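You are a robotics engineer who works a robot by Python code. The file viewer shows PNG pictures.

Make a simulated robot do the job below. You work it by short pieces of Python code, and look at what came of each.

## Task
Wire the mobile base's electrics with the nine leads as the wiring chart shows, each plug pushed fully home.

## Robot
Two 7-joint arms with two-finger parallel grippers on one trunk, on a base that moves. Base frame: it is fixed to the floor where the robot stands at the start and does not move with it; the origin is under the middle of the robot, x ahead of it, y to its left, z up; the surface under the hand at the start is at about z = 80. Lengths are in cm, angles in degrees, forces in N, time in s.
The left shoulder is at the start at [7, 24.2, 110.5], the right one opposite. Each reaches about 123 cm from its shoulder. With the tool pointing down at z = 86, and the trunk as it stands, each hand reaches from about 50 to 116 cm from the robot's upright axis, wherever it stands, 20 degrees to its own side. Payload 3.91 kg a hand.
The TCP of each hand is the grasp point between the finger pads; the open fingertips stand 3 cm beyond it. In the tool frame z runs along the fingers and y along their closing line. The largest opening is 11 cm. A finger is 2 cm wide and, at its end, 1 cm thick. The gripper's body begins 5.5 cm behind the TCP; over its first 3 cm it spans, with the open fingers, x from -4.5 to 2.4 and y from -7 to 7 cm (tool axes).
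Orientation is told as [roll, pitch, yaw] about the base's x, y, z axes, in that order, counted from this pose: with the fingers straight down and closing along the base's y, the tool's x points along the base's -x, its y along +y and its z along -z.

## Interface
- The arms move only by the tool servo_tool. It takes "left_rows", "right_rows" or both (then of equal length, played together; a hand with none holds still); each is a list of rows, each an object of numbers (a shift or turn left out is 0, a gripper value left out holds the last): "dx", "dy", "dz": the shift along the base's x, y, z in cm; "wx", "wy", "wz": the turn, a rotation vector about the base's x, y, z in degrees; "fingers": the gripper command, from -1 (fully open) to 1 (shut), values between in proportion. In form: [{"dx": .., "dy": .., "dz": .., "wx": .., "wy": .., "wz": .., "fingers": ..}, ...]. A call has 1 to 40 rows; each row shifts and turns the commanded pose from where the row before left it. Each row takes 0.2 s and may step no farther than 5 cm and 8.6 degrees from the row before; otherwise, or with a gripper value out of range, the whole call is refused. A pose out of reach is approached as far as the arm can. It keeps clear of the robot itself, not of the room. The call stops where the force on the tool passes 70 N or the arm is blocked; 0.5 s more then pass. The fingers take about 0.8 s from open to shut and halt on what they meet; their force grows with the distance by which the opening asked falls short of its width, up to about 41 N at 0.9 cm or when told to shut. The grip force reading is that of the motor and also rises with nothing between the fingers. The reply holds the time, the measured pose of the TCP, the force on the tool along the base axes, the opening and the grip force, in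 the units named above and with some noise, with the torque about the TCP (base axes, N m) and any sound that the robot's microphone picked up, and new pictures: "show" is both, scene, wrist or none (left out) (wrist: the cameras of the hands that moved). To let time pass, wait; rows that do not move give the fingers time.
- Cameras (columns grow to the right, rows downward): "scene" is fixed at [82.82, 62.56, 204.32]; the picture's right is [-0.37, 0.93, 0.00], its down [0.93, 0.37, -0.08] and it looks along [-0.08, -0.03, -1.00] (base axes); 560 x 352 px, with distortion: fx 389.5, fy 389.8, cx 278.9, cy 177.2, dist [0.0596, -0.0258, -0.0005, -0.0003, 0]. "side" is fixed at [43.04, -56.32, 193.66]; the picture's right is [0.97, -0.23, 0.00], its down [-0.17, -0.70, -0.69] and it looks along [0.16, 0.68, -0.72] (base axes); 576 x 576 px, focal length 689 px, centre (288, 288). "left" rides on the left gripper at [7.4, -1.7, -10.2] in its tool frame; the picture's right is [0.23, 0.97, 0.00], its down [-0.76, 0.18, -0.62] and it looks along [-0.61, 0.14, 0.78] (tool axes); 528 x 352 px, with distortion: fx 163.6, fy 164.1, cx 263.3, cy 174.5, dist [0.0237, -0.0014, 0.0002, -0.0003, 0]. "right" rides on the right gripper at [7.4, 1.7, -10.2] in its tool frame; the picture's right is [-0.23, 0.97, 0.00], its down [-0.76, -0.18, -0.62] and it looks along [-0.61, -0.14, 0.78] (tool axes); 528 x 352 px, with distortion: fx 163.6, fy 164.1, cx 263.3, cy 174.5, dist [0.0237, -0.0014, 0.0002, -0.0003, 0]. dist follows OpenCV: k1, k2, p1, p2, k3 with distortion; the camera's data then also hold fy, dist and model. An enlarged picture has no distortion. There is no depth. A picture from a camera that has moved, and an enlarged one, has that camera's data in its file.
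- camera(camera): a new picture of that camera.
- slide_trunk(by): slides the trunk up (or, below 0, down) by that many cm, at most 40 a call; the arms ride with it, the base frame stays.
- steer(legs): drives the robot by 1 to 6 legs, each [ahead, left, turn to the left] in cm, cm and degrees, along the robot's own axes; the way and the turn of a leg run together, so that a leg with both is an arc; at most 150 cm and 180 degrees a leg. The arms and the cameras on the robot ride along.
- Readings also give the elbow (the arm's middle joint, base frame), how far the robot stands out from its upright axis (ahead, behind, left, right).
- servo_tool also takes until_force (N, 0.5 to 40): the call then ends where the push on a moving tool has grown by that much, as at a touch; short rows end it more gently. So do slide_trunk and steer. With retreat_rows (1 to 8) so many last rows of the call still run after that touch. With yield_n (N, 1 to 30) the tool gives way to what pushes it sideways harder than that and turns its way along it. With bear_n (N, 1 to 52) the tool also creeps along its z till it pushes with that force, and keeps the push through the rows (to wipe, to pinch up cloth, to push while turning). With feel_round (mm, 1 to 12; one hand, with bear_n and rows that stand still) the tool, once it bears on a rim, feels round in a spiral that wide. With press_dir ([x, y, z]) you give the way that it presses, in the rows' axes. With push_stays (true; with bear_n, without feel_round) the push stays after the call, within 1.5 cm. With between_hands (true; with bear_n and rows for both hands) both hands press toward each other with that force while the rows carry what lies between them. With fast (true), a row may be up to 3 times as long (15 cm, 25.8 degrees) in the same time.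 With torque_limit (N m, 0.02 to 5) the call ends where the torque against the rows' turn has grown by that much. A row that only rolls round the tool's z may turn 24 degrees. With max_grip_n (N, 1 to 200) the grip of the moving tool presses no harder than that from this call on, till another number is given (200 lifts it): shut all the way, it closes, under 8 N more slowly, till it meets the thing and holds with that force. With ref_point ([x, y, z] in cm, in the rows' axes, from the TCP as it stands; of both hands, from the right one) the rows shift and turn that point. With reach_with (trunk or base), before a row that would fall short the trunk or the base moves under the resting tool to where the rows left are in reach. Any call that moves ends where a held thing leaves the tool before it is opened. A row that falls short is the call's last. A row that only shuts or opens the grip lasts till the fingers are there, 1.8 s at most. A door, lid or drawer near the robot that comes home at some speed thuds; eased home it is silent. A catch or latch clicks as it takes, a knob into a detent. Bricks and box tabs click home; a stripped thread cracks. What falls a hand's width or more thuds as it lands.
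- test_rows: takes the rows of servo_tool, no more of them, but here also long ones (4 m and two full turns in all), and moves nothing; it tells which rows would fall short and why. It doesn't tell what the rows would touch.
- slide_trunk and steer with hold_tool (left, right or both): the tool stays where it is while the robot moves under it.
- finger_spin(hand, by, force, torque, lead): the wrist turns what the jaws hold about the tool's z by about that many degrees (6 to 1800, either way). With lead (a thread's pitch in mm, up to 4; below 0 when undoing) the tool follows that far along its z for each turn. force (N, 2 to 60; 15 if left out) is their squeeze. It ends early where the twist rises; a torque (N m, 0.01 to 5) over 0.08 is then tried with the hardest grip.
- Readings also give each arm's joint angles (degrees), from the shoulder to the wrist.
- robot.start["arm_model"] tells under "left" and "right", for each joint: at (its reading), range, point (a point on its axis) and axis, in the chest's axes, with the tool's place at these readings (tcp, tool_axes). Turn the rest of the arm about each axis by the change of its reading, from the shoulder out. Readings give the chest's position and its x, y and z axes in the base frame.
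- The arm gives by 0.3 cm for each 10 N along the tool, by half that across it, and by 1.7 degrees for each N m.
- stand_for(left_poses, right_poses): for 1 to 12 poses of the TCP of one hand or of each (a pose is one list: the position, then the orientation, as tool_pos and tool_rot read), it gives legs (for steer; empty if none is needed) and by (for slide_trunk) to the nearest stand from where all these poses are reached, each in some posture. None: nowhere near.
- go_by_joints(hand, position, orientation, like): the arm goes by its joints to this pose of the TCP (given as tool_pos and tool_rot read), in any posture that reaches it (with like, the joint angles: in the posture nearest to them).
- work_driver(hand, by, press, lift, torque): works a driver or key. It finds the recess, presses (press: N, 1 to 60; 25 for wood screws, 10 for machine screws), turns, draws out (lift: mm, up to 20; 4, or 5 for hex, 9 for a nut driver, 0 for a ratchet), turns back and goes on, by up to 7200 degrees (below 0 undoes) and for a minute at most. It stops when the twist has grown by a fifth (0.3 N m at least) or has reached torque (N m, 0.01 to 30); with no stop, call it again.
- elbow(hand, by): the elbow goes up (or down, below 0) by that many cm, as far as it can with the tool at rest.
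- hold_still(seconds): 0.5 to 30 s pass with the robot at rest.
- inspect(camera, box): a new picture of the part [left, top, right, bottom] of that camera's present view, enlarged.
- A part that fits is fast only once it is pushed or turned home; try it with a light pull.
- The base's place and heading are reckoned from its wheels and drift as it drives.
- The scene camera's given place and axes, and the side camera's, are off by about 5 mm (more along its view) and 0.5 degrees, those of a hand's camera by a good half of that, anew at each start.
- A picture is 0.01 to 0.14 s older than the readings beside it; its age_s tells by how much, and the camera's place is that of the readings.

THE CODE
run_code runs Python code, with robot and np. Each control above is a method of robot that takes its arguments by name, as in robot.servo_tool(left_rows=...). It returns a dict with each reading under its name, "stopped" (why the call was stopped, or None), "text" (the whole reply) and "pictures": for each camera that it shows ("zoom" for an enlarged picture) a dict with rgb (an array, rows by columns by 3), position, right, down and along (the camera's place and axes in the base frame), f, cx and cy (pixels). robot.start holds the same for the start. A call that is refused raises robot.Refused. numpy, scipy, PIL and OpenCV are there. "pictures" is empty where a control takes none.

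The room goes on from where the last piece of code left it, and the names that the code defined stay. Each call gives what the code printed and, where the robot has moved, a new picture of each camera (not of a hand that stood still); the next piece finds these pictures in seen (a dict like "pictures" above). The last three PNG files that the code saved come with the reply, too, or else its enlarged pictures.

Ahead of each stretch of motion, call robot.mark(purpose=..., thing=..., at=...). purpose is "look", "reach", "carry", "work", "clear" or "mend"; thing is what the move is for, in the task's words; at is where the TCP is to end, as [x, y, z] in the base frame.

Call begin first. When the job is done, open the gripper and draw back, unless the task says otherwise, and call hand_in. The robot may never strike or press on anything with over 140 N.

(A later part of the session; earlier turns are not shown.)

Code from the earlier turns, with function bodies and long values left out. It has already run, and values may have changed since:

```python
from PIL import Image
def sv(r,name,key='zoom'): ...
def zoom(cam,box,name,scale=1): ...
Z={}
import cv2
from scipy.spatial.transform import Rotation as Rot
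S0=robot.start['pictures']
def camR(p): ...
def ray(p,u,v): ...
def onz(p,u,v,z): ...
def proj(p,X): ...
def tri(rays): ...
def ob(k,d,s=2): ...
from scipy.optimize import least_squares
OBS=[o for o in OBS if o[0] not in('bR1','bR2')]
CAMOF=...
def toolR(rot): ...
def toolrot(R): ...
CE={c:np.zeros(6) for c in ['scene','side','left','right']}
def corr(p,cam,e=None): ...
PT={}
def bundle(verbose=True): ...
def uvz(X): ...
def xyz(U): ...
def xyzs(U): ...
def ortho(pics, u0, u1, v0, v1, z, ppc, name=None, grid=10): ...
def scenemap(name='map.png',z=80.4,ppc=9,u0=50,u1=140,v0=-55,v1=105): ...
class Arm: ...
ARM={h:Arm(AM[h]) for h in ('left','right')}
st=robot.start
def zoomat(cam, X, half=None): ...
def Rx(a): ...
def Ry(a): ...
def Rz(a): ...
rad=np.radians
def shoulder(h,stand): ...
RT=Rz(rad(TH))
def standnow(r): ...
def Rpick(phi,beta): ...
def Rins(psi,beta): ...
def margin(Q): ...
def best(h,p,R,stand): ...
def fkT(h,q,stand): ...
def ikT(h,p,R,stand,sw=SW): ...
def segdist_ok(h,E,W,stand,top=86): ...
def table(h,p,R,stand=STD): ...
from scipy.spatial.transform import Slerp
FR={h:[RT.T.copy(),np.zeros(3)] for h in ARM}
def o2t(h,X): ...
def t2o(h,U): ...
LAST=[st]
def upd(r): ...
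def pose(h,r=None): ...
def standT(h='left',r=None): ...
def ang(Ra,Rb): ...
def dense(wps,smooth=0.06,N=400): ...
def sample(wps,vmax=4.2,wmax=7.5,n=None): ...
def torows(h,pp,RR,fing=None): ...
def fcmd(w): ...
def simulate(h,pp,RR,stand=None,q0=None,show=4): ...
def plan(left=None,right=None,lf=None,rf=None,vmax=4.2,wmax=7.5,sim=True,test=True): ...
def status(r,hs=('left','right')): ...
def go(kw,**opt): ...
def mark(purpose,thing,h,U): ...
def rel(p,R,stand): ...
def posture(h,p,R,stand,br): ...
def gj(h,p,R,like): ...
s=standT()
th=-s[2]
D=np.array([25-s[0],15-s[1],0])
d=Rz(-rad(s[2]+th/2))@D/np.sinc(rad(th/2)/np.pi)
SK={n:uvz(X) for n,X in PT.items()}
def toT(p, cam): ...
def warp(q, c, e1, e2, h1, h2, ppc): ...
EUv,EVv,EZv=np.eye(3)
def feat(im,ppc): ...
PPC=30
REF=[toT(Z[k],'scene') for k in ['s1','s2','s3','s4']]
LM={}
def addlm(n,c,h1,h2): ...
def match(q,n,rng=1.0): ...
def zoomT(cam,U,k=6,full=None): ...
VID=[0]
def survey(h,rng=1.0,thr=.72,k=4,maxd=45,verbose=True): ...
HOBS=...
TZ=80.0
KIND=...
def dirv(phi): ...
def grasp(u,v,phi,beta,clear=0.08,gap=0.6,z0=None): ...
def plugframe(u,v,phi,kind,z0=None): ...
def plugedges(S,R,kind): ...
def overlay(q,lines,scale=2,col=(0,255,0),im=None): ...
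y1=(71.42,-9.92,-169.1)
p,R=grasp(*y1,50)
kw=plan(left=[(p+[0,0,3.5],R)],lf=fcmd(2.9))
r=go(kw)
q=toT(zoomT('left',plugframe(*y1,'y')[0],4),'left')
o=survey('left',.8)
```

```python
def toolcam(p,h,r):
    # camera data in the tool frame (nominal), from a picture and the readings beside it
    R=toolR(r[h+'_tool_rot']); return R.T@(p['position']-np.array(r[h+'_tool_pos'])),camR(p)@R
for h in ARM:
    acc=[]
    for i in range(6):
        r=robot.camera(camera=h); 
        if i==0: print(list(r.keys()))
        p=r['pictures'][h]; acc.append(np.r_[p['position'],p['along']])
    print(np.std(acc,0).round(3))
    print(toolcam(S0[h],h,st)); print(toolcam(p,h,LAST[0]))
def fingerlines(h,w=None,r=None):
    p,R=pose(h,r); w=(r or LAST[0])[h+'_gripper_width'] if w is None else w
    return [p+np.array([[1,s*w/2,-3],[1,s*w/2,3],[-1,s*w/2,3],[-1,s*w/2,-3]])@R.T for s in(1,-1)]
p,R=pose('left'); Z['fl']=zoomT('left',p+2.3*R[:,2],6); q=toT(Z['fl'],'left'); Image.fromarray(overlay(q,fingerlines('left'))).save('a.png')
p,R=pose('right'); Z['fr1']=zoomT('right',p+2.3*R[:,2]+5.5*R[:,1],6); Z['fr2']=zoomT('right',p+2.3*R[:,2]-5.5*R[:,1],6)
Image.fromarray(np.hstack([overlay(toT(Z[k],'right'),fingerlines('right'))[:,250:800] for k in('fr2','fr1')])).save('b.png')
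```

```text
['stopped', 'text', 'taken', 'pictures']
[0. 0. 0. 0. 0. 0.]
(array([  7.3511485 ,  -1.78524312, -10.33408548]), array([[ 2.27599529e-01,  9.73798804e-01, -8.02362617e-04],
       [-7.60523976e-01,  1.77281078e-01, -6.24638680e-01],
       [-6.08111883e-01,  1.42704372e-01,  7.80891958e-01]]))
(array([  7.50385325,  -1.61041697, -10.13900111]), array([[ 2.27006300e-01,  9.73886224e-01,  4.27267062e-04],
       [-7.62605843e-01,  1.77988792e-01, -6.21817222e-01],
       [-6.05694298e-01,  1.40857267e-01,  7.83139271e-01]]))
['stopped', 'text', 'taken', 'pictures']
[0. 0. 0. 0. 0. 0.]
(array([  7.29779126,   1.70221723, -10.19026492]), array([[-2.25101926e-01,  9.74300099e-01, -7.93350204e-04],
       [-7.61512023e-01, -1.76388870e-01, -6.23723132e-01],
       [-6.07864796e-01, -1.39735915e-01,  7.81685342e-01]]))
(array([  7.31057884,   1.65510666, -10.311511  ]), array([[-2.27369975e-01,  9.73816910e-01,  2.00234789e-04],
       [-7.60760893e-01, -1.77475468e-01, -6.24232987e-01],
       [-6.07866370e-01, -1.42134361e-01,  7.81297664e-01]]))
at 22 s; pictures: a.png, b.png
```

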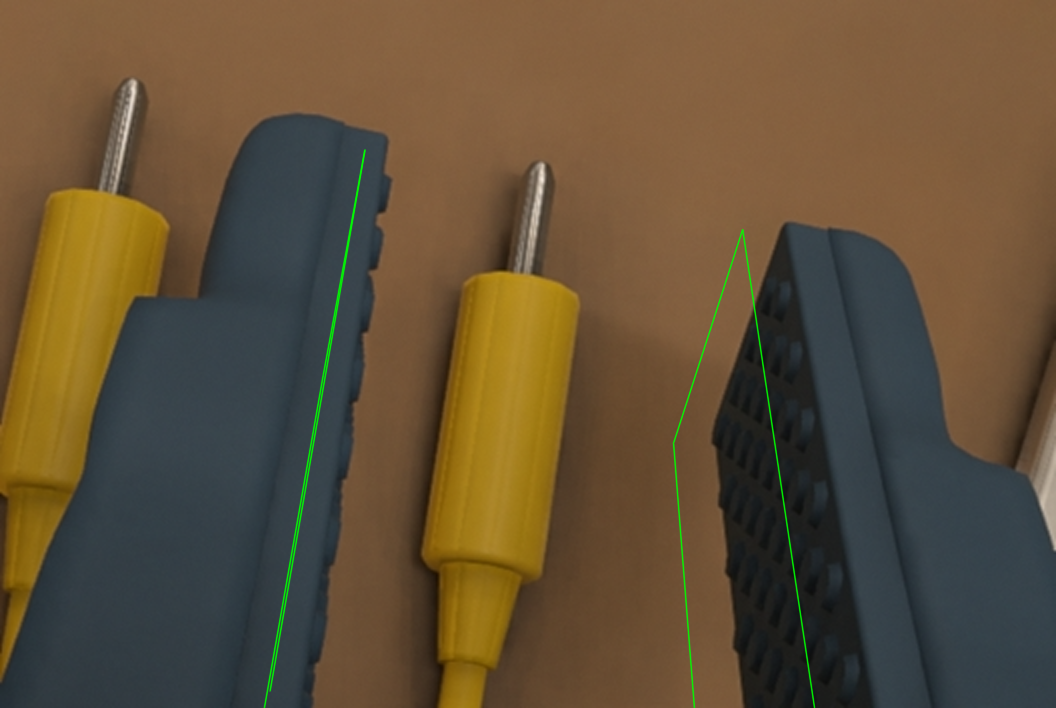

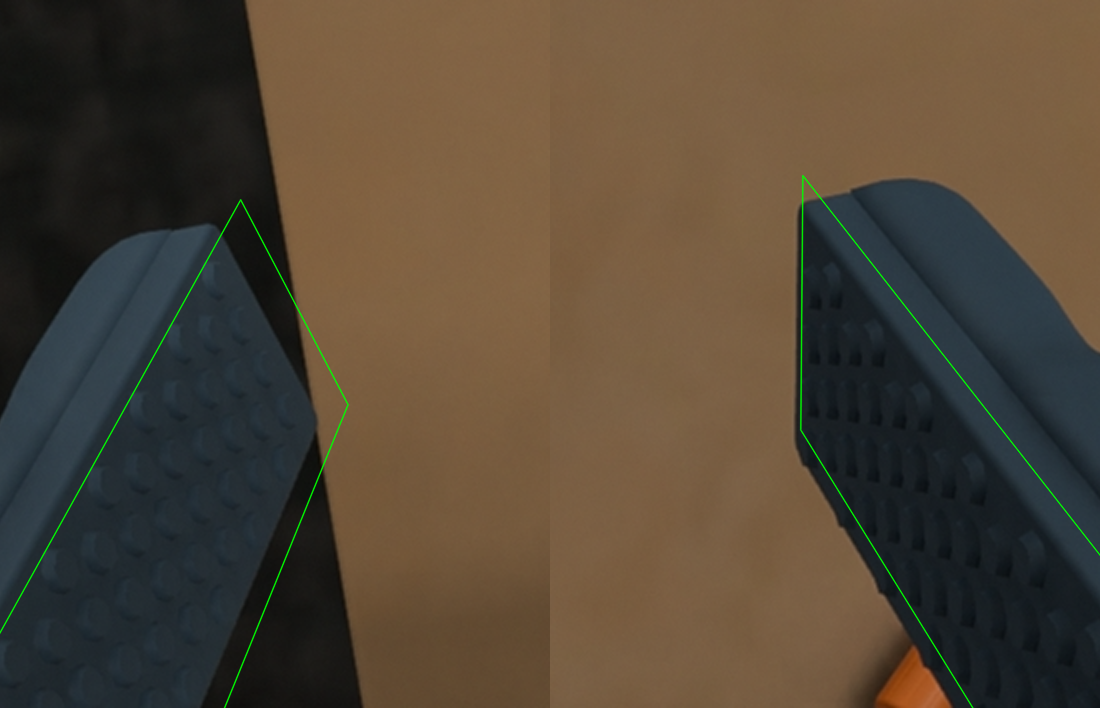

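```python
HOBS+=o
def mount(h):
    s=1 if h=='left' else -1
    al=np.array([-0.6068,0.1415*s,0.7822]); al/=np.linalg.norm(al); rt=np.array([al[1],-al[0],0]); rt/=np.linalg.norm(rt)
    return np.array([7.37,-1.71*s,-10.23]),np.array([rt,np.cross(al,rt),al])
def toolfrompic(p,h):
    m,M=mount(h); C=camR(p); U,_,Vt=np.linalg.svd(C); R=(U@Vt).T@M
    return np.array(p['position'])-R@m,R
_pc={}
def pose(h,r=None):
    key=(h,LAST[0]['clock'],id(LAST[0]))
    if key not in _pc: _pc[key]=toolfrompic(robot.camera(camera=h)['pictures'][h],h)
    p,R=_pc[key]; return o2t(h,p),FR[h][0]@R
FOBS=[('left',Z['fl'],2.89,1,1,786,222),('left',Z['fl'],2.89,-1,1,713,440),('left',Z['fl'],2.89,1,-1,388,134),
      ('left',Z['l0'],11,1,-1,535,336),('left',Z['x3'],11,1,1,343,291),('left',Z['x3'],11,-1,1,267,432),
      ('right',Z['fr2'],11,1,-1,466,224),('right',Z['fr2'],11,-1,-1,568,421),('right',Z['fr1'],11,1,1,500,205),('right',Z['fr1'],11,-1,1,495,445),('right',Z['r0'],11,1,1,216,520)]
CAL=dict(x=np.zeros(12+8+3))
def calib(verbose=True):
    def unpack(x):
        E={'left':x[:6],'right':x[6:12]}; F={}
        for h,o in (('left',x[12:16]),('right',x[16:20])):
            A=Rz(rad(o[3])); c=np.array([86,25,0.]); F[h]=[A@RT.T,c-A@c+o[:3]]
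        return E,F,x[20:]
    def f(x,split=False):
        E,F,g=unpack(x); r1=[];r2=[];r3=[]
        for (n,k,u,v) in OBS:
            if CAMOF[k] in E and n in PT: r1+=list((proj(corr(Z[k],CAMOF[k],E[CAMOF[k]]),PT[n])[0]-[u,v])/1.2)
        for (h,p,w,sx,sy,u,v) in FOBS:
            t,R=toolfrompic(p,h); X=t+R@[sx*(1+g[0]),sy*(w/2+g[1]),3+g[2]]
            r2+=list((proj(corr(p,h,E[h]),X)[0]-[u/2,v/2])/1.2)
        for (h,p,n,u,v,_) in HOBS:
            X=F[h][0].T@(LM[n][0]-F[h][1]); r3+=list((proj(corr(p,h,E[h]),X)[0]-[u,v])/1.0)
        pr=np.r_[x[:12]/.3,(x[12:16]-x[16:20])/[.05,.05,.05,.05],x[14]/.1,x[15]/.3,g/.08]
        if split: return r1,r2,r3
        return np.r_[r1,r2,r3,pr]
    s=least_squares(f,CAL['x'],loss='soft_l1'); CAL['x']=s.x; E,F,g=unpack(s.x)
    for h in ARM: CE[h]=E[h].copy(); FR[h]=F[h]
    if verbose:
        print('rms',[round(float(np.sqrt(np.mean(np.square(r)))),2) for r in f(s.x,True)],'n',len(HOBS)); print(s.x[:6].round(2),s.x[6:12].round(2),s.x[12:16].round(2),s.x[16:20].round(2),g.round(2))
calib()
KIND['y'].update(w=1.2,t=1.2)
q=toT(Z['fl'],'left'); Image.fromarray(overlay(q,fingerlines('left')+plugedges(*plugframe(*y1,'y'),'y'))).save('a.png')
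print(pose('left')[0],grasp(*y1,50)[0])
```

```text
rms [0.36, 1.17, 0.67] n 6
[-0.04 -0.04 -0.18  0.04  0.01  0.04] [ 0.03 -0.04  0.09  0.24  0.03  0.14] [-0.02  0.3  -0.05  0.04] [-0.02  0.35 -0.01  0.03] [-0.04  0.08 -0.01]
[74.98305587 -9.18374292 86.17786402] [74.89703817 -9.25042799 82.77440727]
at 22 s; pictures: a.png
```

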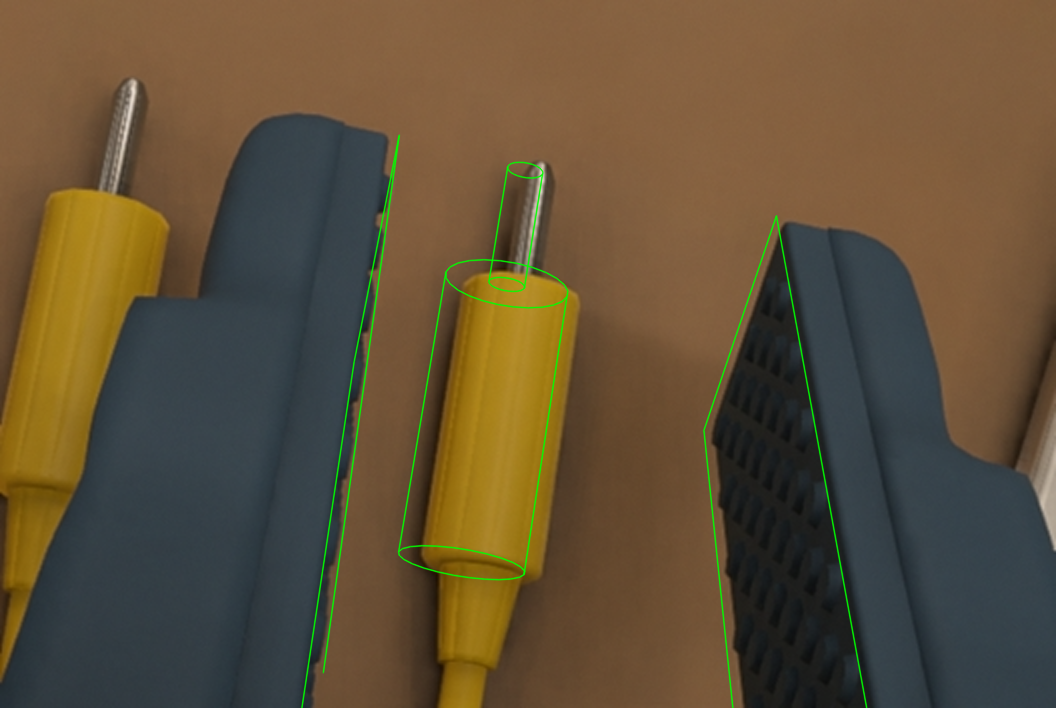

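```python
KIND['y'].update(w=1.15,t=1.15)
y1=(71.40,-9.78,-169.3)
def linrows(h,pts,R=None,p0=None,R0=None):
    if p0 is None: p0,R0=pose(h)
    R=R0 if R is None else R
    n=len(pts); sl=Slerp([0,1],Rot.from_matrix([R0,R])); k=max(1,min(n,int(np.ceil(ang(R0,R)/5))))
    return torows(h,np.array([p0]+list(pts)),[R0]+[sl(min(1,(i+1)/k)).as_matrix() for i in range(n)])
def lowcorner(h):
    p,R=pose(h); return p-R[:,0]+3*R[:,2]
p,R=grasp(*y1,50,clear=0)
rows=linrows('left',[p+[0,0,z] for z in [2.6,1.6,.9,.55,.4,.3,.2,.1,0,-.1,-.2,-.3]],R)
r=robot.servo_tool(left_rows=rows,until_force=2.5); status(r,['left']); print(lowcorner('left')); print(r['text'][:300])
```

```text
STOPPED stopped in row 10 (left hand): the force on the tool changed by as much as was asked; the commanded pose now lies on the row's line, as far along as the tool got
left p [75.09 -9.08 82.66] F [0.2 0.1 1.8] w 2.89 gf 0.3 q [ 57   6 -96  82 109 -80  81] elb [ 78.  41. 109.]
   left joints allow a turn about the tool's z of : [250.0, -120.0]
   stopped in row 10 (left hand) : the force on the tool changed by as much as was asked; the commanded pose now lies on the row's line, as far along as the tool got
[73.46438063 -9.40889482 79.96770189]
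clock: 25.0
left_tool_pos: [74.74, 10.75, 82.68]
left_tool_rot: [-0.4, 50.2, 26.0]
left_force: [0.2, 0.2, 1.8]
left_ft_torque: [0.05, 0.03, -0.01]
left_gripper_width: 2.89
left_gripper_force: 0.3
left_joint angles: [57.3, 6.3, -95.9, 81.8, 109.2, -80.0, 80.9]
left_elbow: [64.23, 60.02, 108.55]
right
at 25 s; pictures: scene, left, side
```

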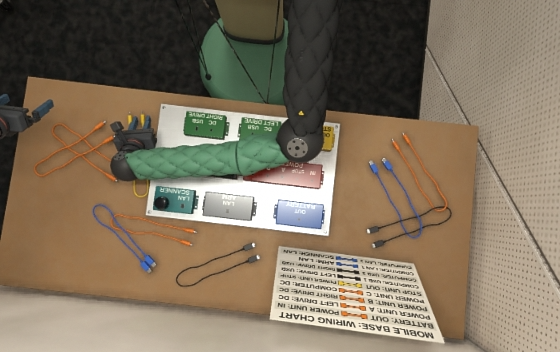

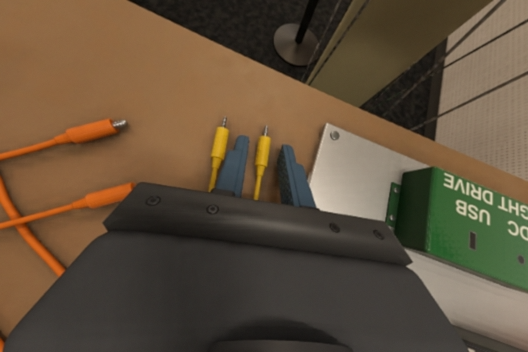

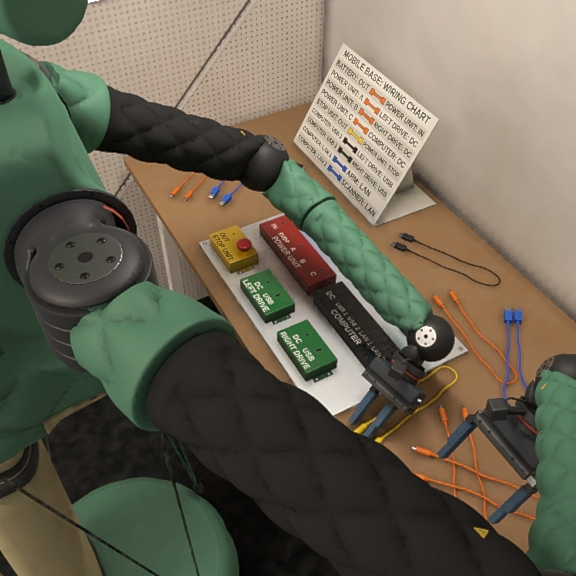

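```python
p,R=grasp(*y1,50,clear=0.08)
rows=linrows('left',[p,p],R); rows[1]['fingers']=1
r=robot.servo_tool(left_rows=rows); status(r,['left']); print(lowcorner('left'))
HELD={}
def sethold(h,kind,S,Rp):
    p,R=pose(h); HELD[h]=dict(kind=kind,S=R.T@(S-p),R=R.T@Rp)
def heldT(h):
    p,R=pose(h); H=HELD[h]; return p+R@H['S'],R@H['R']
def showheld(h,name='a.png',extra=[],k=6):
    S,Rp=heldT(h); q=toT(zoomT(h,S-0.3*Rp[:,2],k),h); im=overlay(q,plugedges(S,Rp,HELD[h]['kind'])); im=overlay(q,extra,col=(255,0,255),im=im)
    Image.fromarray(im[:,180:880]).save(name); return q
def grabbed(h,kind,u,v,phi,z0=None):
    p,R=pose(h); S,_=plugframe(u,v,phi,kind,z0); y=R[:,1]; S=S-y*((S-p)@y); d=np.cross(y,EZv); d/=np.linalg.norm(d)
    if d@dirv(phi)<0: d=-d
    sethold(h,kind,S,np.stack([np.cross(y,d),y,d],1))
grabbed('left','y',*y1); print(HELD); showheld('left');
```

```text
left p [74.76 -9.13 82.81] F [-0.5  0.   0.2] w 0.95 gf 40.9 q [ 58   6 -96  82 109 -80  81] elb [ 78.  41. 109.]
   left joints allow a turn about the tool's z of : [250.0, -120.0]
[73.12934342 -9.43843729 80.11210414]
{'left': {'kind': 'y', 'S': array([4.87891393e-01, 9.50255667e-16, 4.05234465e+00]), 'R': array([[ 7.65873159e-01,  1.44367727e-16,  6.42991683e-01],
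       [ 7.23595552e-20,  1.00000000e+00,  1.41903219e-17],
       [-6.42991683e-01, -7.07847107e-17,  7.65873159e-01]])}}
at 26 s; pictures: scene, left, side, a.png
```

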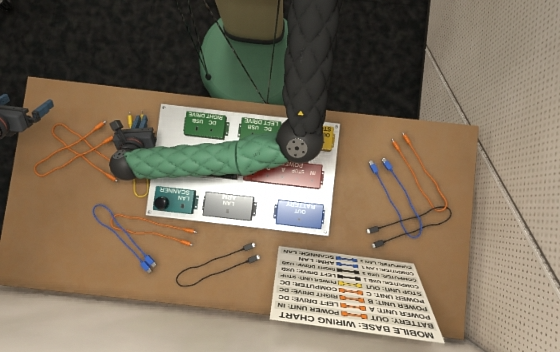

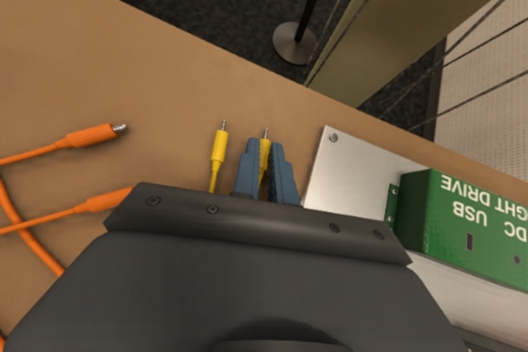

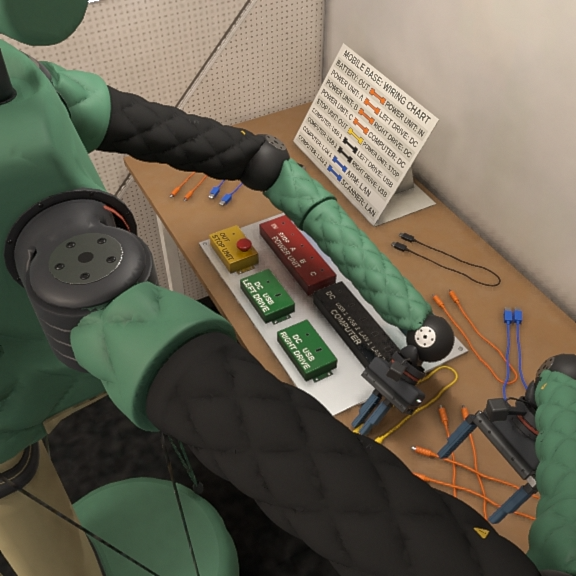

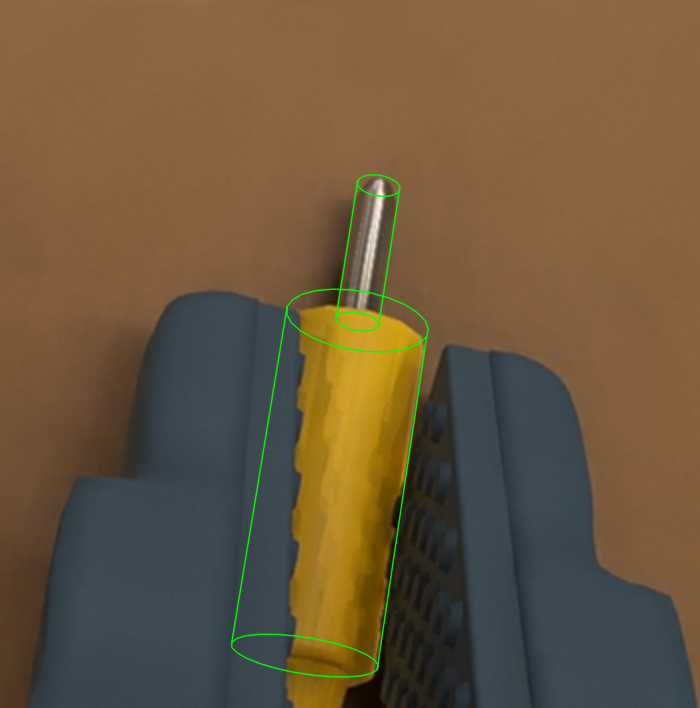

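```python
KIND['y'].update(L=2.7,pl=1.3); HELD['left']['S']-=0.1*HELD['left']['R'][:,2]
y2=(72.12,-13.70,-171.0)
p0,R0=pose('left'); pr,Rr=grasp(*y2,50,gap=.7)
RL=Rins(110,50)
mark('reach','yellow lead, second plug','right',pr)
kw=plan(left=[(p0+[0.3,1,6],R0),([77,14,99],RL)],right=[([76,-27,96],Rpick(-174,46)),(pr+[0,0,3.5],Rr)],rf=fcmd(2.9))
```

```text
left 0 [ 57   5 -95  79 109 -82  80] elb [ 77  40 108] m28 
  left 4 [ 63  12 -92  93 109 -84  82] elb [ 79  47 114] m30 
  left 8 [ 67  20 -91 107  93 -81  69] elb [ 79  54 117] m33 
  left 12 [ 66  28 -90 119  74 -75  54] elb [ 77  61 118] m25 
  left 16 [ 62  38 -89 128  55 -64  35] elb [ 71  69 117] m16 
  left 20 [ 56  45 -86 131  46 -52  19] elb [ 65  75 115] m12 
  right 0 [  91   71 -118  109  -75   97 -145] elb [ 52 -59 137] m18 
  right 4 [  93   65 -124  109  -72   95 -145] elb [ 57 -57 137] m20 
  right 8 [  88   60 -122  108  -72   94 -143] elb [ 61 -55 135] m20 
  right 12 [  84   55 -121  107  -71   93 -140] elb [ 65 -52 133] m22 
  right 16 [  81   49 -121  105  -70   90 -138] elb [ 68 -48 130] m24 
  right 20 [  79   46 -121  103  -70   88 -137] elb [ 70 -46 128] m25 
rows 20
test: every row is in reach
at 26 s; pictures: scene, side
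```

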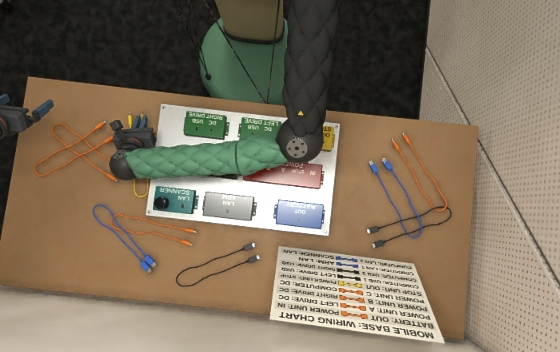

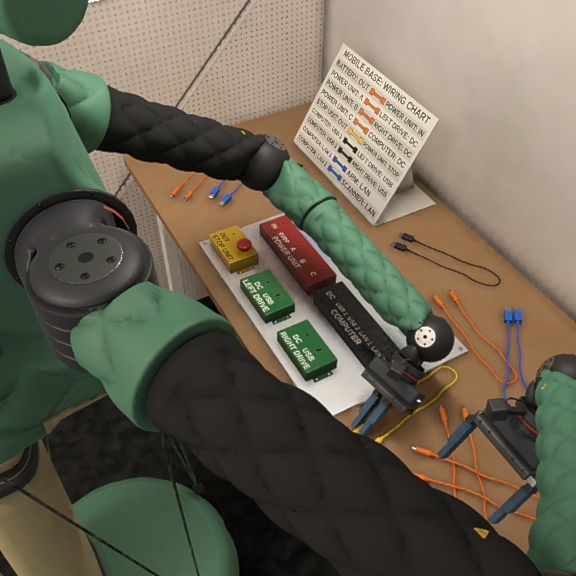

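```python
kw=plan(left=[(p0+[0.3,1,6],R0),([81,14,99],RL)],right=[([76,-27,96],Rpick(-174,46)),(pr+[0,0,3.5],Rr)],rf=fcmd(2.9),sim=False)
r=go(kw)
def showpick(h,pl,kind,name='b.png',k=5,z0=None):
    S,Rp=plugframe(*pl,kind,z0); q=toT(zoomT(h,S-Rp[:,2],k),h); im=overlay(q,plugedges(S,Rp,kind)); Image.fromarray(im[:,180:880]).save(name); return q
showheld('left'); q=showpick('right',y2,'y')
for h in ARM: print(h); HOBS+=survey(h,.8)
calib()
```

```text
rows 20
test: every row is in reach
left p [80.95 13.91 99.11] F [ 1.6  0.7 -0.4] w 0.95 gf 40.6 q [ 68  45 -98 129  47 -45  25] elb [ 70.  75. 123.]
right p [ 75.55 -12.95  86.47] F [ 0.2 -0.3  0.1] w 2.89 gf 0.1 q [  78   47 -120  106  -71   88 -135] elb [ 70. -47. 128.]
   left joints allow a turn about the tool's z of : [270.0, -210.0]
   right joints allow a turn about the tool's z of : [310.0, -40.0]
left
   ARM_LAN.t [-0.01  0.06] 0.98 d28
   C_LAN1.t [0.02 0.13] 0.97 d27
   C_LAN2.t [0.03 0.17] 0.98 d31
   C_USB1.t [0.01 0.07] 0.98 d22
   C_USB2.t [0.02 0.09] 0.98 d25
   SC_LAN.t [-0.02  0.12] 0.96 d33
right
rms [0.35, 1.2, 0.6] n 12
[-0.04  0.   -0.21  0.02 -0.    0.05] [ 0.04 -0.    0.05  0.22  0.07  0.15] [-0.04  0.23 -0.04  0.  ] [-0.03  0.3   0.01 -0.01] [-0.04  0.07 -0.06]
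at 31 s; pictures: scene, right, left, side, a.png, b.png
```

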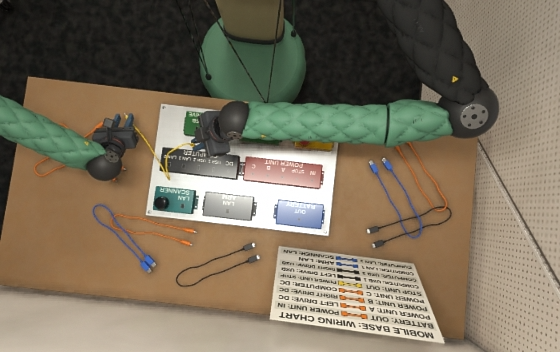

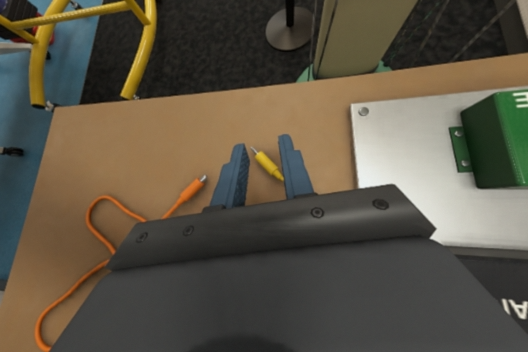

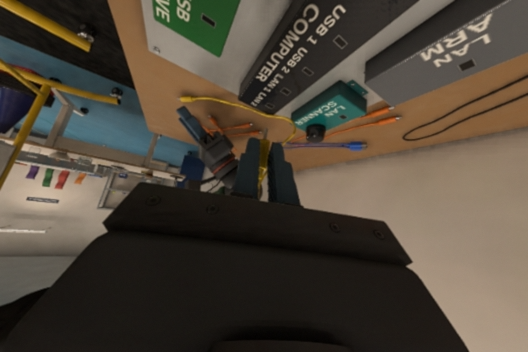

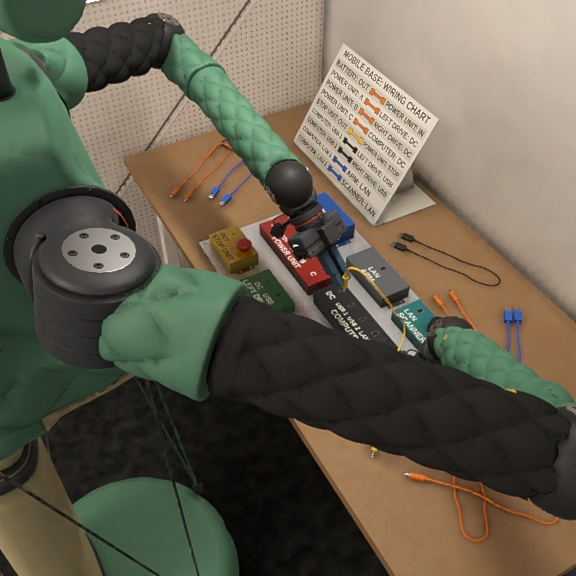

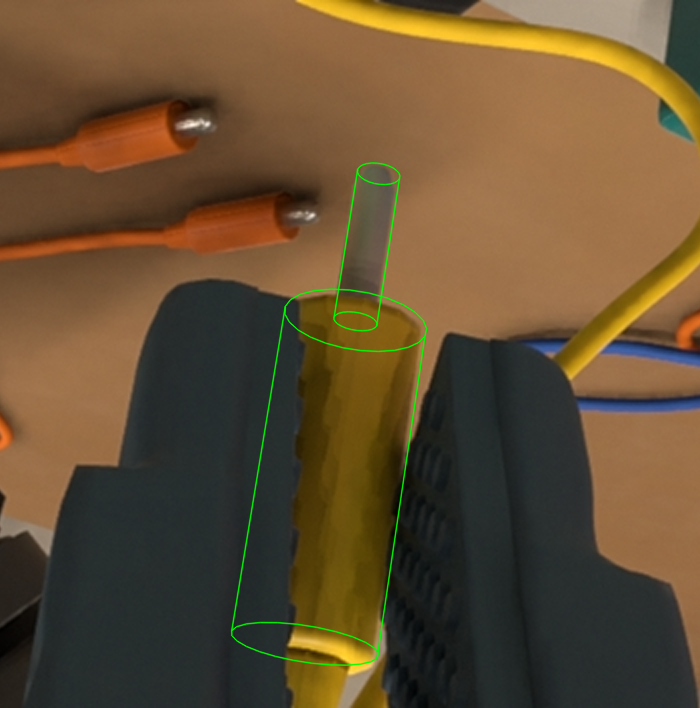

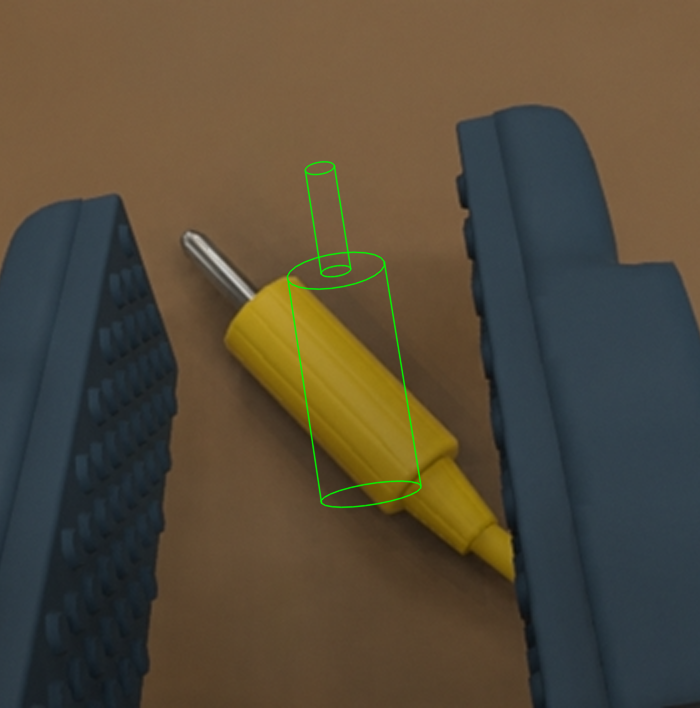

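```python
from scipy.optimize import minimize
def colormask(rgb,kind):
    a=cv2.GaussianBlur(rgb.astype(np.float32),(0,0),.7)+2; r,g,b=a[...,0],a[...,1],a[...,2]; sg=lambda x:1/(1+np.exp(-np.clip(x,-30,30)))
    if kind=='y': m=sg((.42-b/g)*25)*sg((g/r-.66)*40)
    elif kind=='o': m=sg((.61-g/r)*40)*sg((g/r-.3)*40)*sg((.4-b/r)*30)
    elif kind=='b': m=sg((b/g-1.45)*15)
    else: m=sg((1.2-r/b)*20)*sg((1.2-b/r)*20)*sg((95-g)*.2)
    fing=sg((b/r-1.22)*20)*sg((1.45-b/g)*15)*sg((120-g)*.2)
    return np.clip(m,0,1)*(1-fing)*2-(1-fing)
def hullpts(kind):
    K=KIND[kind]; th=np.linspace(0,2*np.pi,16,endpoint=False); c=np.stack([np.cos(th),np.sin(th)],1)
    ring=c*K['w']/2 if K['rnd'] else np.array([[1,1],[1,-1],[-1,-1],[-1,1]])*[K['t']/2,K['w']/2]
    z=lambda r,zz:np.c_[r,np.full(len(r),zz)]
    return [np.r_[z(ring,0),z(ring,-K['L'])],np.r_[z(c*.38,-K['L']),z(c*.27,-K['L']-.85)]]
def silscore(q,M,S,Rp,kind):
    im=np.zeros(M.shape,np.uint8)
    for P in hullpts(kind):
        hull=cv2.convexHull(np.round((proj(q,S+P@Rp.T)-.5)*16).astype(np.int32)); cv2.fillConvexPoly(im,hull,255,cv2.LINE_AA,4)
    return float((im.astype(np.float32)*M).sum()/255)
def fitplug(qs,kind,guess,z0=None,wide=False):
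    qs=qs if isinstance(qs,list) else [qs]; Ms=[colormask(q['rgb'],kind) for q in qs]
    def f(x):
        c=np.array([x[0],x[1],0])+1.4*dirv(x[2]*20); S,Rp=plugframe(c[0],c[1],x[2]*20,kind,z0)
        return -sum(silscore(q,M,S,Rp,kind) for q,M in zip(qs,Ms))
    c=np.array([guess[0],guess[1],0])-1.4*dirv(guess[2]); x=np.array([c[0],c[1],guess[2]/20])
    if wide: x=min([x+[a,b,d] for a in(-1,-.5,0,.5,1) for b in(-1,-.5,0,.5,1) for d in(-2,-1,0,1,2)],key=f)
    for st_ in(.3,.1): x=minimize(f,x,method='Nelder-Mead',options=dict(initial_simplex=np.vstack([x,x+np.eye(3)*st_]),xatol=.005,fatol=.5)).x
    c=np.array([x[0],x[1],0])+1.4*dirv(x[2]*20); return (round(float(c[0]),2),round(float(c[1]),2),round(float(x[2]*20),1))
q=showpick('right',y2,'y'); y2=fitplug(q,'y',y2,wide=True); print(y2); showpick('right',y2,'y')
pr,Rr=grasp(*y2,50,gap=.7); print(table('right',pr,Rr,standT()))
pp,RR=sample([pose('right'),(pr+[0,0,1.5],Rr),(pr,Rr)]); simulate('right',pp,RR)
```

```text
(72.62, -14.58, -137.1)
 | m 18 sw-116 [-128..-96 n9] [  80   36 -129  104   94  -94   28] | m 18 sw-116 [-128..-96 n9] [  80   36 -129  104  -86   94 -152]
  right 0 [  77   47 -119  103  -71   90 -137] elb [ 69 -46 128] m25 
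  right 4 [  80   41 -123  105  -79   95 -146] elb [ 73 -43 128] m20 
  right 8 [  79   37 -126  104  -87   95 -152] elb [ 75 -39 127] m19
at 31 s; pictures: b.png
```

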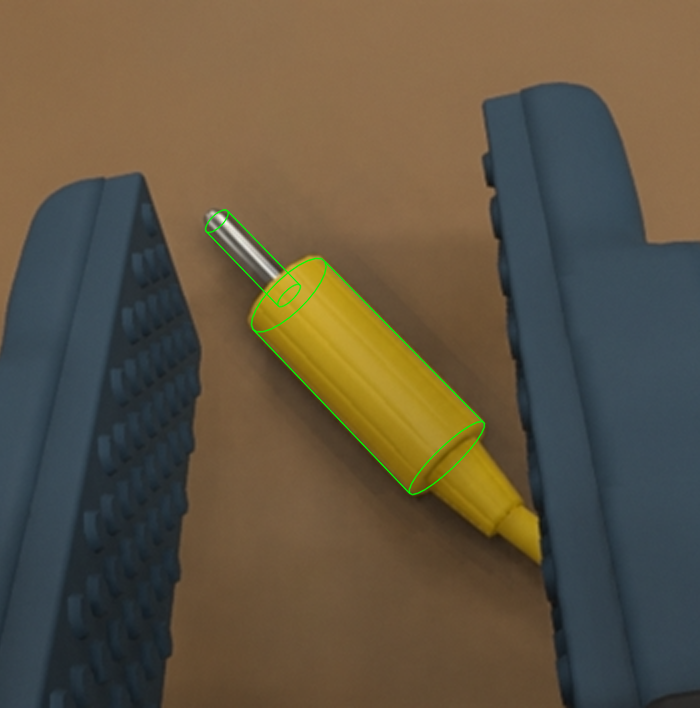

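```python
def pick(h,pl,kind,beta,gap=.7,clear=.1,z0=None,close=True):
    p,R=grasp(*pl,beta,clear=clear,gap=gap,z0=z0); p0,R0=pose(h)
    pp,RR=sample([(p0,R0),(p+[0,0,min(1.6,.6*(p0[2]-p[2]))],R),(p+[0,0,.35],R)],vmax=1.5,wmax=7)
    r=robot.servo_tool(**{h+'_rows':torows(h,pp,RR)}); upd(r)
    e=pose(h)[0]-p; F=FR[h][0]@np.array(r[h+'_force']); print('pre',e.round(2),F.round(1))
    if r['stopped'] or np.linalg.norm(F)>3.5 or not close: status(r,[h]); return False
    rows=linrows(h,[p+e*.4,p,p],R); rows[2]['fingers']=1
    r=robot.servo_tool(**{h+'_rows':rows}); status(r,[h]); print('err',(pose(h)[0]-p).round(2),'corner',lowcorner(h).round(2))
    grabbed(h,kind,*pl,z0=z0); return True
mark('reach','yellow lead, second plug','right',pr)
pick('right',y2,'y',50); showheld('right');
```

```text
pre [0.03 0.01 0.23] [ 0.4  0.3 -0.2]
right p [ 75.3  -12.12  82.75] F [ 0.  -0.7  0. ] w 1.01 gf 41.1 q [  78   38 -126  107  -88   95 -150] elb [ 75. -40. 127.]
   right joints allow a turn about the tool's z of : [320.0, -20.0]
err [ 0.01 -0.01 -0.04] corner [ 74.09 -13.23  80.06]
at 34 s; pictures: scene, right, side, a.png
```

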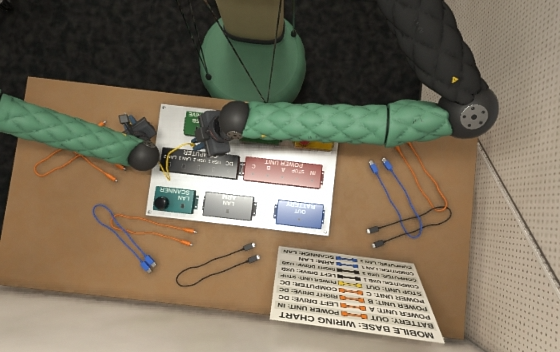

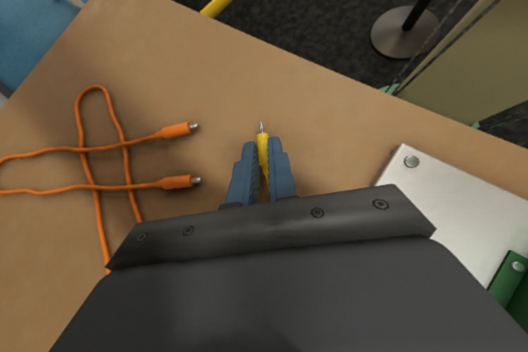

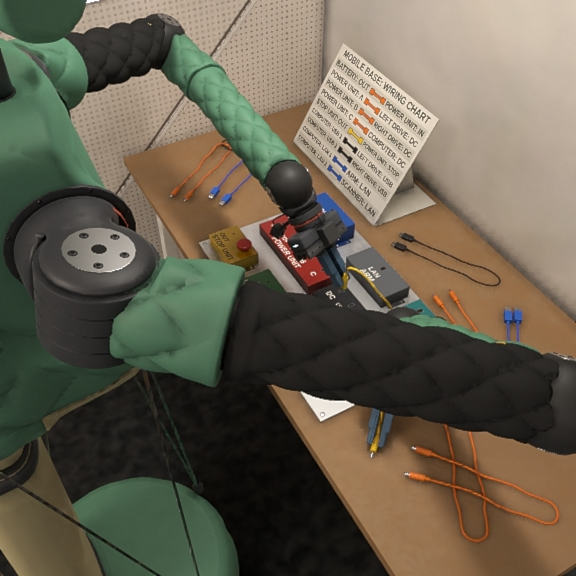

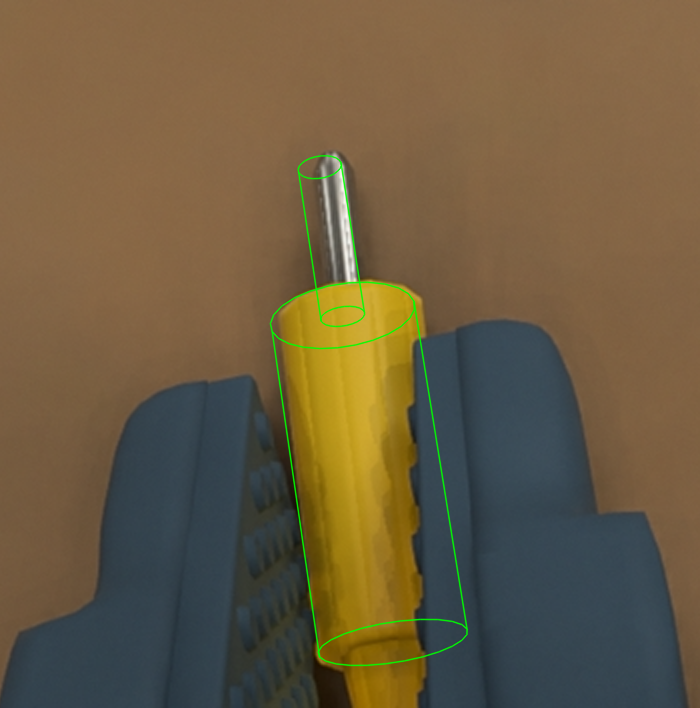

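```python
sdT=toT(S0['side'],'side'); scT=toT(S0['scene'],'scene')
def onv(q,u,v,vv):
    o,d=ray(q,u,v); return o+d*(vv-o[1])/d[1]
g1=toT(Z['g1'],'side'); g2=toT(Z['g2'],'scene')
for vv in (98,101,104,107):
    a,b=onv(g1,1095/2,2/2,vv),onv(g1,290/2,1150/2,vv); c=onv(g2,905/2,250/2,vv); d=onv(g2,1110/2,630/2,vv); e=(b-a)/np.linalg.norm(b-a)
    print(vv,a.round(),b.round(),c.round(),d.round(),np.cross(c-a,e)[1].round(1),np.cross(d-a,e)[1].round(1))
print('floor',onz(g2,733/2,600/2,0),onz(g2,750/2,600/2,0))
def inspose(h,sock,psi,tipz,tipxy=None):
    H=HELD[h]; K=KIND[H['kind']]; n=dirv(psi); z=-EZv; Rp=np.stack([n,np.cross(z,n),z],1); R=Rp@H['R'].T
    S=SK[sock]+[0,0,tipz+K['pl']]
    if tipxy is not None: S=S+[tipxy[0],tipxy[1],0]
    return S-R@H['S'],R
for psi in (90,120,150):
    p,R=inspose('left','SU_OUT',psi,1.5); Q,E=ikT('left',p,R,standT(),rad(np.arange(20,150,15.))); print(psi)
    for i in range(len(Q)):
        j=0 if margin(Q[i,0])>margin(Q[i,2]) else 2; print('   ',20+15*i,Q[i,j].round(),E[i].round(),margin(Q[i,j]).round())
```

```text
98 [106.  98. 115.] [72. 98. 81.] [31. 98. 40.] [59. 98. 68.] -0.6 -1.0
101 [107. 101. 113.] [ 73. 101.  78.] [ 28. 101.  31.] [ 57. 101.  62.] 0.8 0.4
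104 [109. 104. 112.] [ 74. 104.  76.] [ 24. 104.  23.] [ 55. 104.  55.] 2.2 1.8
107 [110. 107. 110.] [ 75. 107.  74.] [ 21. 107.  15.] [ 53. 107.  48.] 3.6 3.2
floor [ 40.65502821 102.76616128   0.        ] [ 40.52907438 103.9033523    0.        ]
90
    20 [  -7.   15.   19.  119.   63. -115.  -79.] [29. 55. 86.] -0.0
    35 [ -10.   27.   12.  119.   72. -103.  -73.] [27. 65. 90.] 12.0
    50 [-12.  40.   4. 119.  79. -90. -70.] [26. 74. 97.] 25.0
    65 [-13.  52.  -4. 119.  86. -77. -68.] [ 28.  82. 104.] 25.0
    80 [ -9.  64. -16. 119.  92. -63. -68.] [ 32.  88. 113.] 25.0
    95 [  8.  75. -40. 119. 100. -50. -69.] [ 37.  91. 123.] 25.0
    110 [  66.   80. -105.  119.  111.  -37.  -75.] [ 43.  92. 132.] 25.0
    125 [ 106.   71. -152.  119.  128.  -26.  -87.] [ 51.  90. 140.] -5.0
    140 [ -64.  120.   10.  119.  163.  -18. -117.] [ 58.  85. 147.] 1.0
120
    20 [-14.  11.  21. 127.  55. -99. -59.] [22. 51. 86.] 16.0
    35 [-19.  24.  15. 127.  61. -87. -51.] [19. 62. 90.] 17.0
    50 [-22.  36.   9. 127.  66. -74. -45.] [19. 72. 96.] 17.0
    65 [-24.  49.   3. 127.  70. -61. -40.] [ 21.  80. 104.] 17.0
    80 [-23.  62.  -5. 127.  73. -48. -34.] [ 25.  87. 113.] 17.0
    95 [-15.  75. -20. 127.  74. -35. -28.] [ 31.  91. 122.] 17.0
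    110 [ 42.  84. -84. 127.  72. -22. -20.] [ 38.  93. 131.] 17.0
    125 [-72. 104.  23. 127.  56.  -9.   3.] [ 47.  91. 139.] -6.0
    140 [-63. 117.   6. 127. -49.  -8. 114.] [ 55.  87. 146.] 3.0
150
    20 [-21.   9.  18. 134.  39. -82. -34.] [16. 49. 87.] 10.0
    35 [-25.  22.  12. 134.  41. -73. -23.] [14. 60. 91.] 10.0
    50 [-27.  35.   6. 134.  42. -63. -11.] [15. 70. 97.] 10.0
    65 [-28.  48.   0. 134.  40. -54.   1.] [ 18.  79. 104.] 10.0
    80 [-27.  61.  -8. 134.  35. -45.  16.] [ 23.  86. 113.] 10.0
    95 [-17.  74. -24. 134.  26. -38.  35.] [ 30.  91. 121.] 10.0
    110 [ 39.  83. -86. 134.  12. -33.  58.] [ 39.  92. 130.] 10.0
    125 [ 101.   75. -154.  134.   -5.  -32.   84.] [ 48.  91. 138.] -7.0
    140 [-68. 118.   9. 134. -21. -36. 109.] [ 57.  87. 144.] -2.0
at 34 s; pictures: none, as the robot has not moved
```

```python
pl,Rl=inspose('left','P_STOP',25,1.6)
p0,R0=pose('right'); pl0,Rl0=pose('left')
mark('carry','yellow lead to POWER UNIT: STOP','left',pl)
kw=plan(left=[([84,26,106],Rins(80,50)),(pl+[0,0,9],Rins(35,50)),(pl,Rl)],right=[(p0+[0,0,7],R0),([72,2,106],Rpick(-165,25)),([66,22,103],Rpick(-180,0))])
p,R=inspose('right','SU_OUT',180,1.6); print(table('right',p,R,standT()))
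if all(kw): pass
```

```text
left 0 [ 69  44 -98 127  49 -44  23] elb [ 70  74 123] m16 
  left 4 [ 79  54 -99 124  93 -42 -30] elb [ 66  81 131] m19 
  left 8 [ 76  59 -94 112 118 -65 -79] elb [ 62  83 130] m31 
  left 12 [  70   55  -92   99  115  -85 -109] elb [ 64  81 126] m29 
  left 15 [  65   51  -91   94  110  -87 -116] elb [ 65  79 123] m28 
  right 0 [  79   37 -126  104  -87   95 -153] elb [ 75 -39 127] m19 
  right 4 [  91   40 -127  115  -78   95 -147] elb [ 75 -42 137] m19 
  right 8 [  96   42 -117  127  -74   81 -119] elb [ 73 -43 141] m17 
  right 12 [  96   26 -115  133  -94   68  -78] elb [ 81 -30 142] m11 
  right 15 [  95   16 -115  132 -103   69  -63] elb [ 84 -21 141] m12 
rows 15
test: every row is in reach
 | m 14 sw -76 [-108..-20 n17] [  62   -8 -107  101   24 -101  113] | m 12 sw -84 [-108..-20 n11] [  68  -10 -111  101 -150   98  -61]
at 34 s; pictures: scene, side
```

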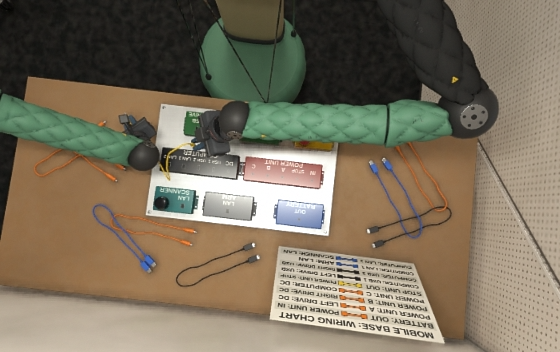

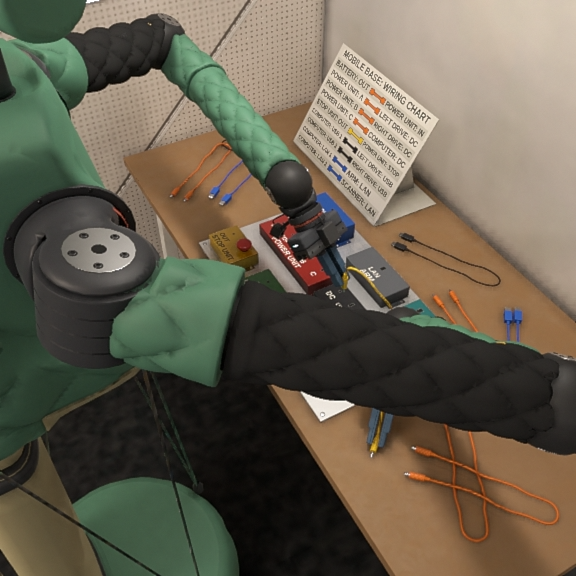

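```python
r=go(kw)
def socklines(sock):
    U=SK[sock]; kind='b' if 'LAN' in sock else 'k' if 'USB' in sock else 'y' if sock in('P_STOP','SU_OUT') else 'o'; K=KIND[kind]
    if K['rnd']: th=np.linspace(0,2*np.pi,25); return [U+np.c_[np.cos(th),np.sin(th),0*th]*(K['pw']/2+.05)]
    return [U+np.array([[1,1,0],[1,-1,0],[-1,-1,0],[-1,1,0],[1,1,0]])*[K['pw']/2+.05,K['pt']/2+.05,0]]
def tipT(h):
    S,Rp=heldT(h); return S+Rp[:,2]*KIND[HELD[h]['kind']]['pl']
def showins(h,sock,name='a.png',k=6):
    S,Rp=heldT(h); q=toT(zoomT(h,S+.5*Rp[:,2],k),h); im=overlay(q,plugedges(S,Rp,HELD[h]['kind'])); im=overlay(q,socklines(sock),col=(255,0,255),im=im)
    Image.fromarray(im[:,230:830]).save(name); return q
HOBS+=survey('left',.8); calib()
print('tip-sock',(tipT('left')-SK['P_STOP']).round(2),heldT('left')[1][:,2].round(3))
q=showins('left','P_STOP')
```

```text
left p [88.57 42.48 90.31] F [0.1 0.2 0.2] w 0.95 gf 40.9 q [  73   52 -103   97  114  -81 -117] elb [ 67.  80. 127.]
right p [ 65.95  22.2  103.1 ] F [ 0.6 -0.6 -0.5] w 1.01 gf 41.2 q [  88   18 -110  134 -106   77  -61] elb [ 85. -22. 135.]
   left joints allow a turn about the tool's z of : [50.0, -300.0]
   right joints allow a turn about the tool's z of : [250.0, -110.0]
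   ARM_LAN.t [-0.14 -0.25] 0.95 d29
   P_A.t [-0.11  0.09] 0.97 d21
   P_B.t [-0.13  0.06] 0.97 d24
   P_C.t [-0.16  0.01] 0.95 d28
   P_IN.t [-0.06  0.1 ] 0.99 d18
   P_STOP.t [-0.09  0.1 ] 0.97 d19
   SU_OUT.t [0.12 0.08] 0.87 d28
rms [0.44, 1.19, 0.74] n 19
[-0.04  0.07 -0.26 -0.09 -0.07  0.14] [ 0.06  0.02 -0.    0.21  0.12  0.18] [ 0.    0.15 -0.07 -0.04] [ 0.    0.27  0.01 -0.06] [-0.04  0.08 -0.1 ]
tip-sock [-0.11 -0.12  1.4 ] [-0.006 -0.009 -1.   ]
at 38 s; pictures: scene, right, left, side, a.png
```

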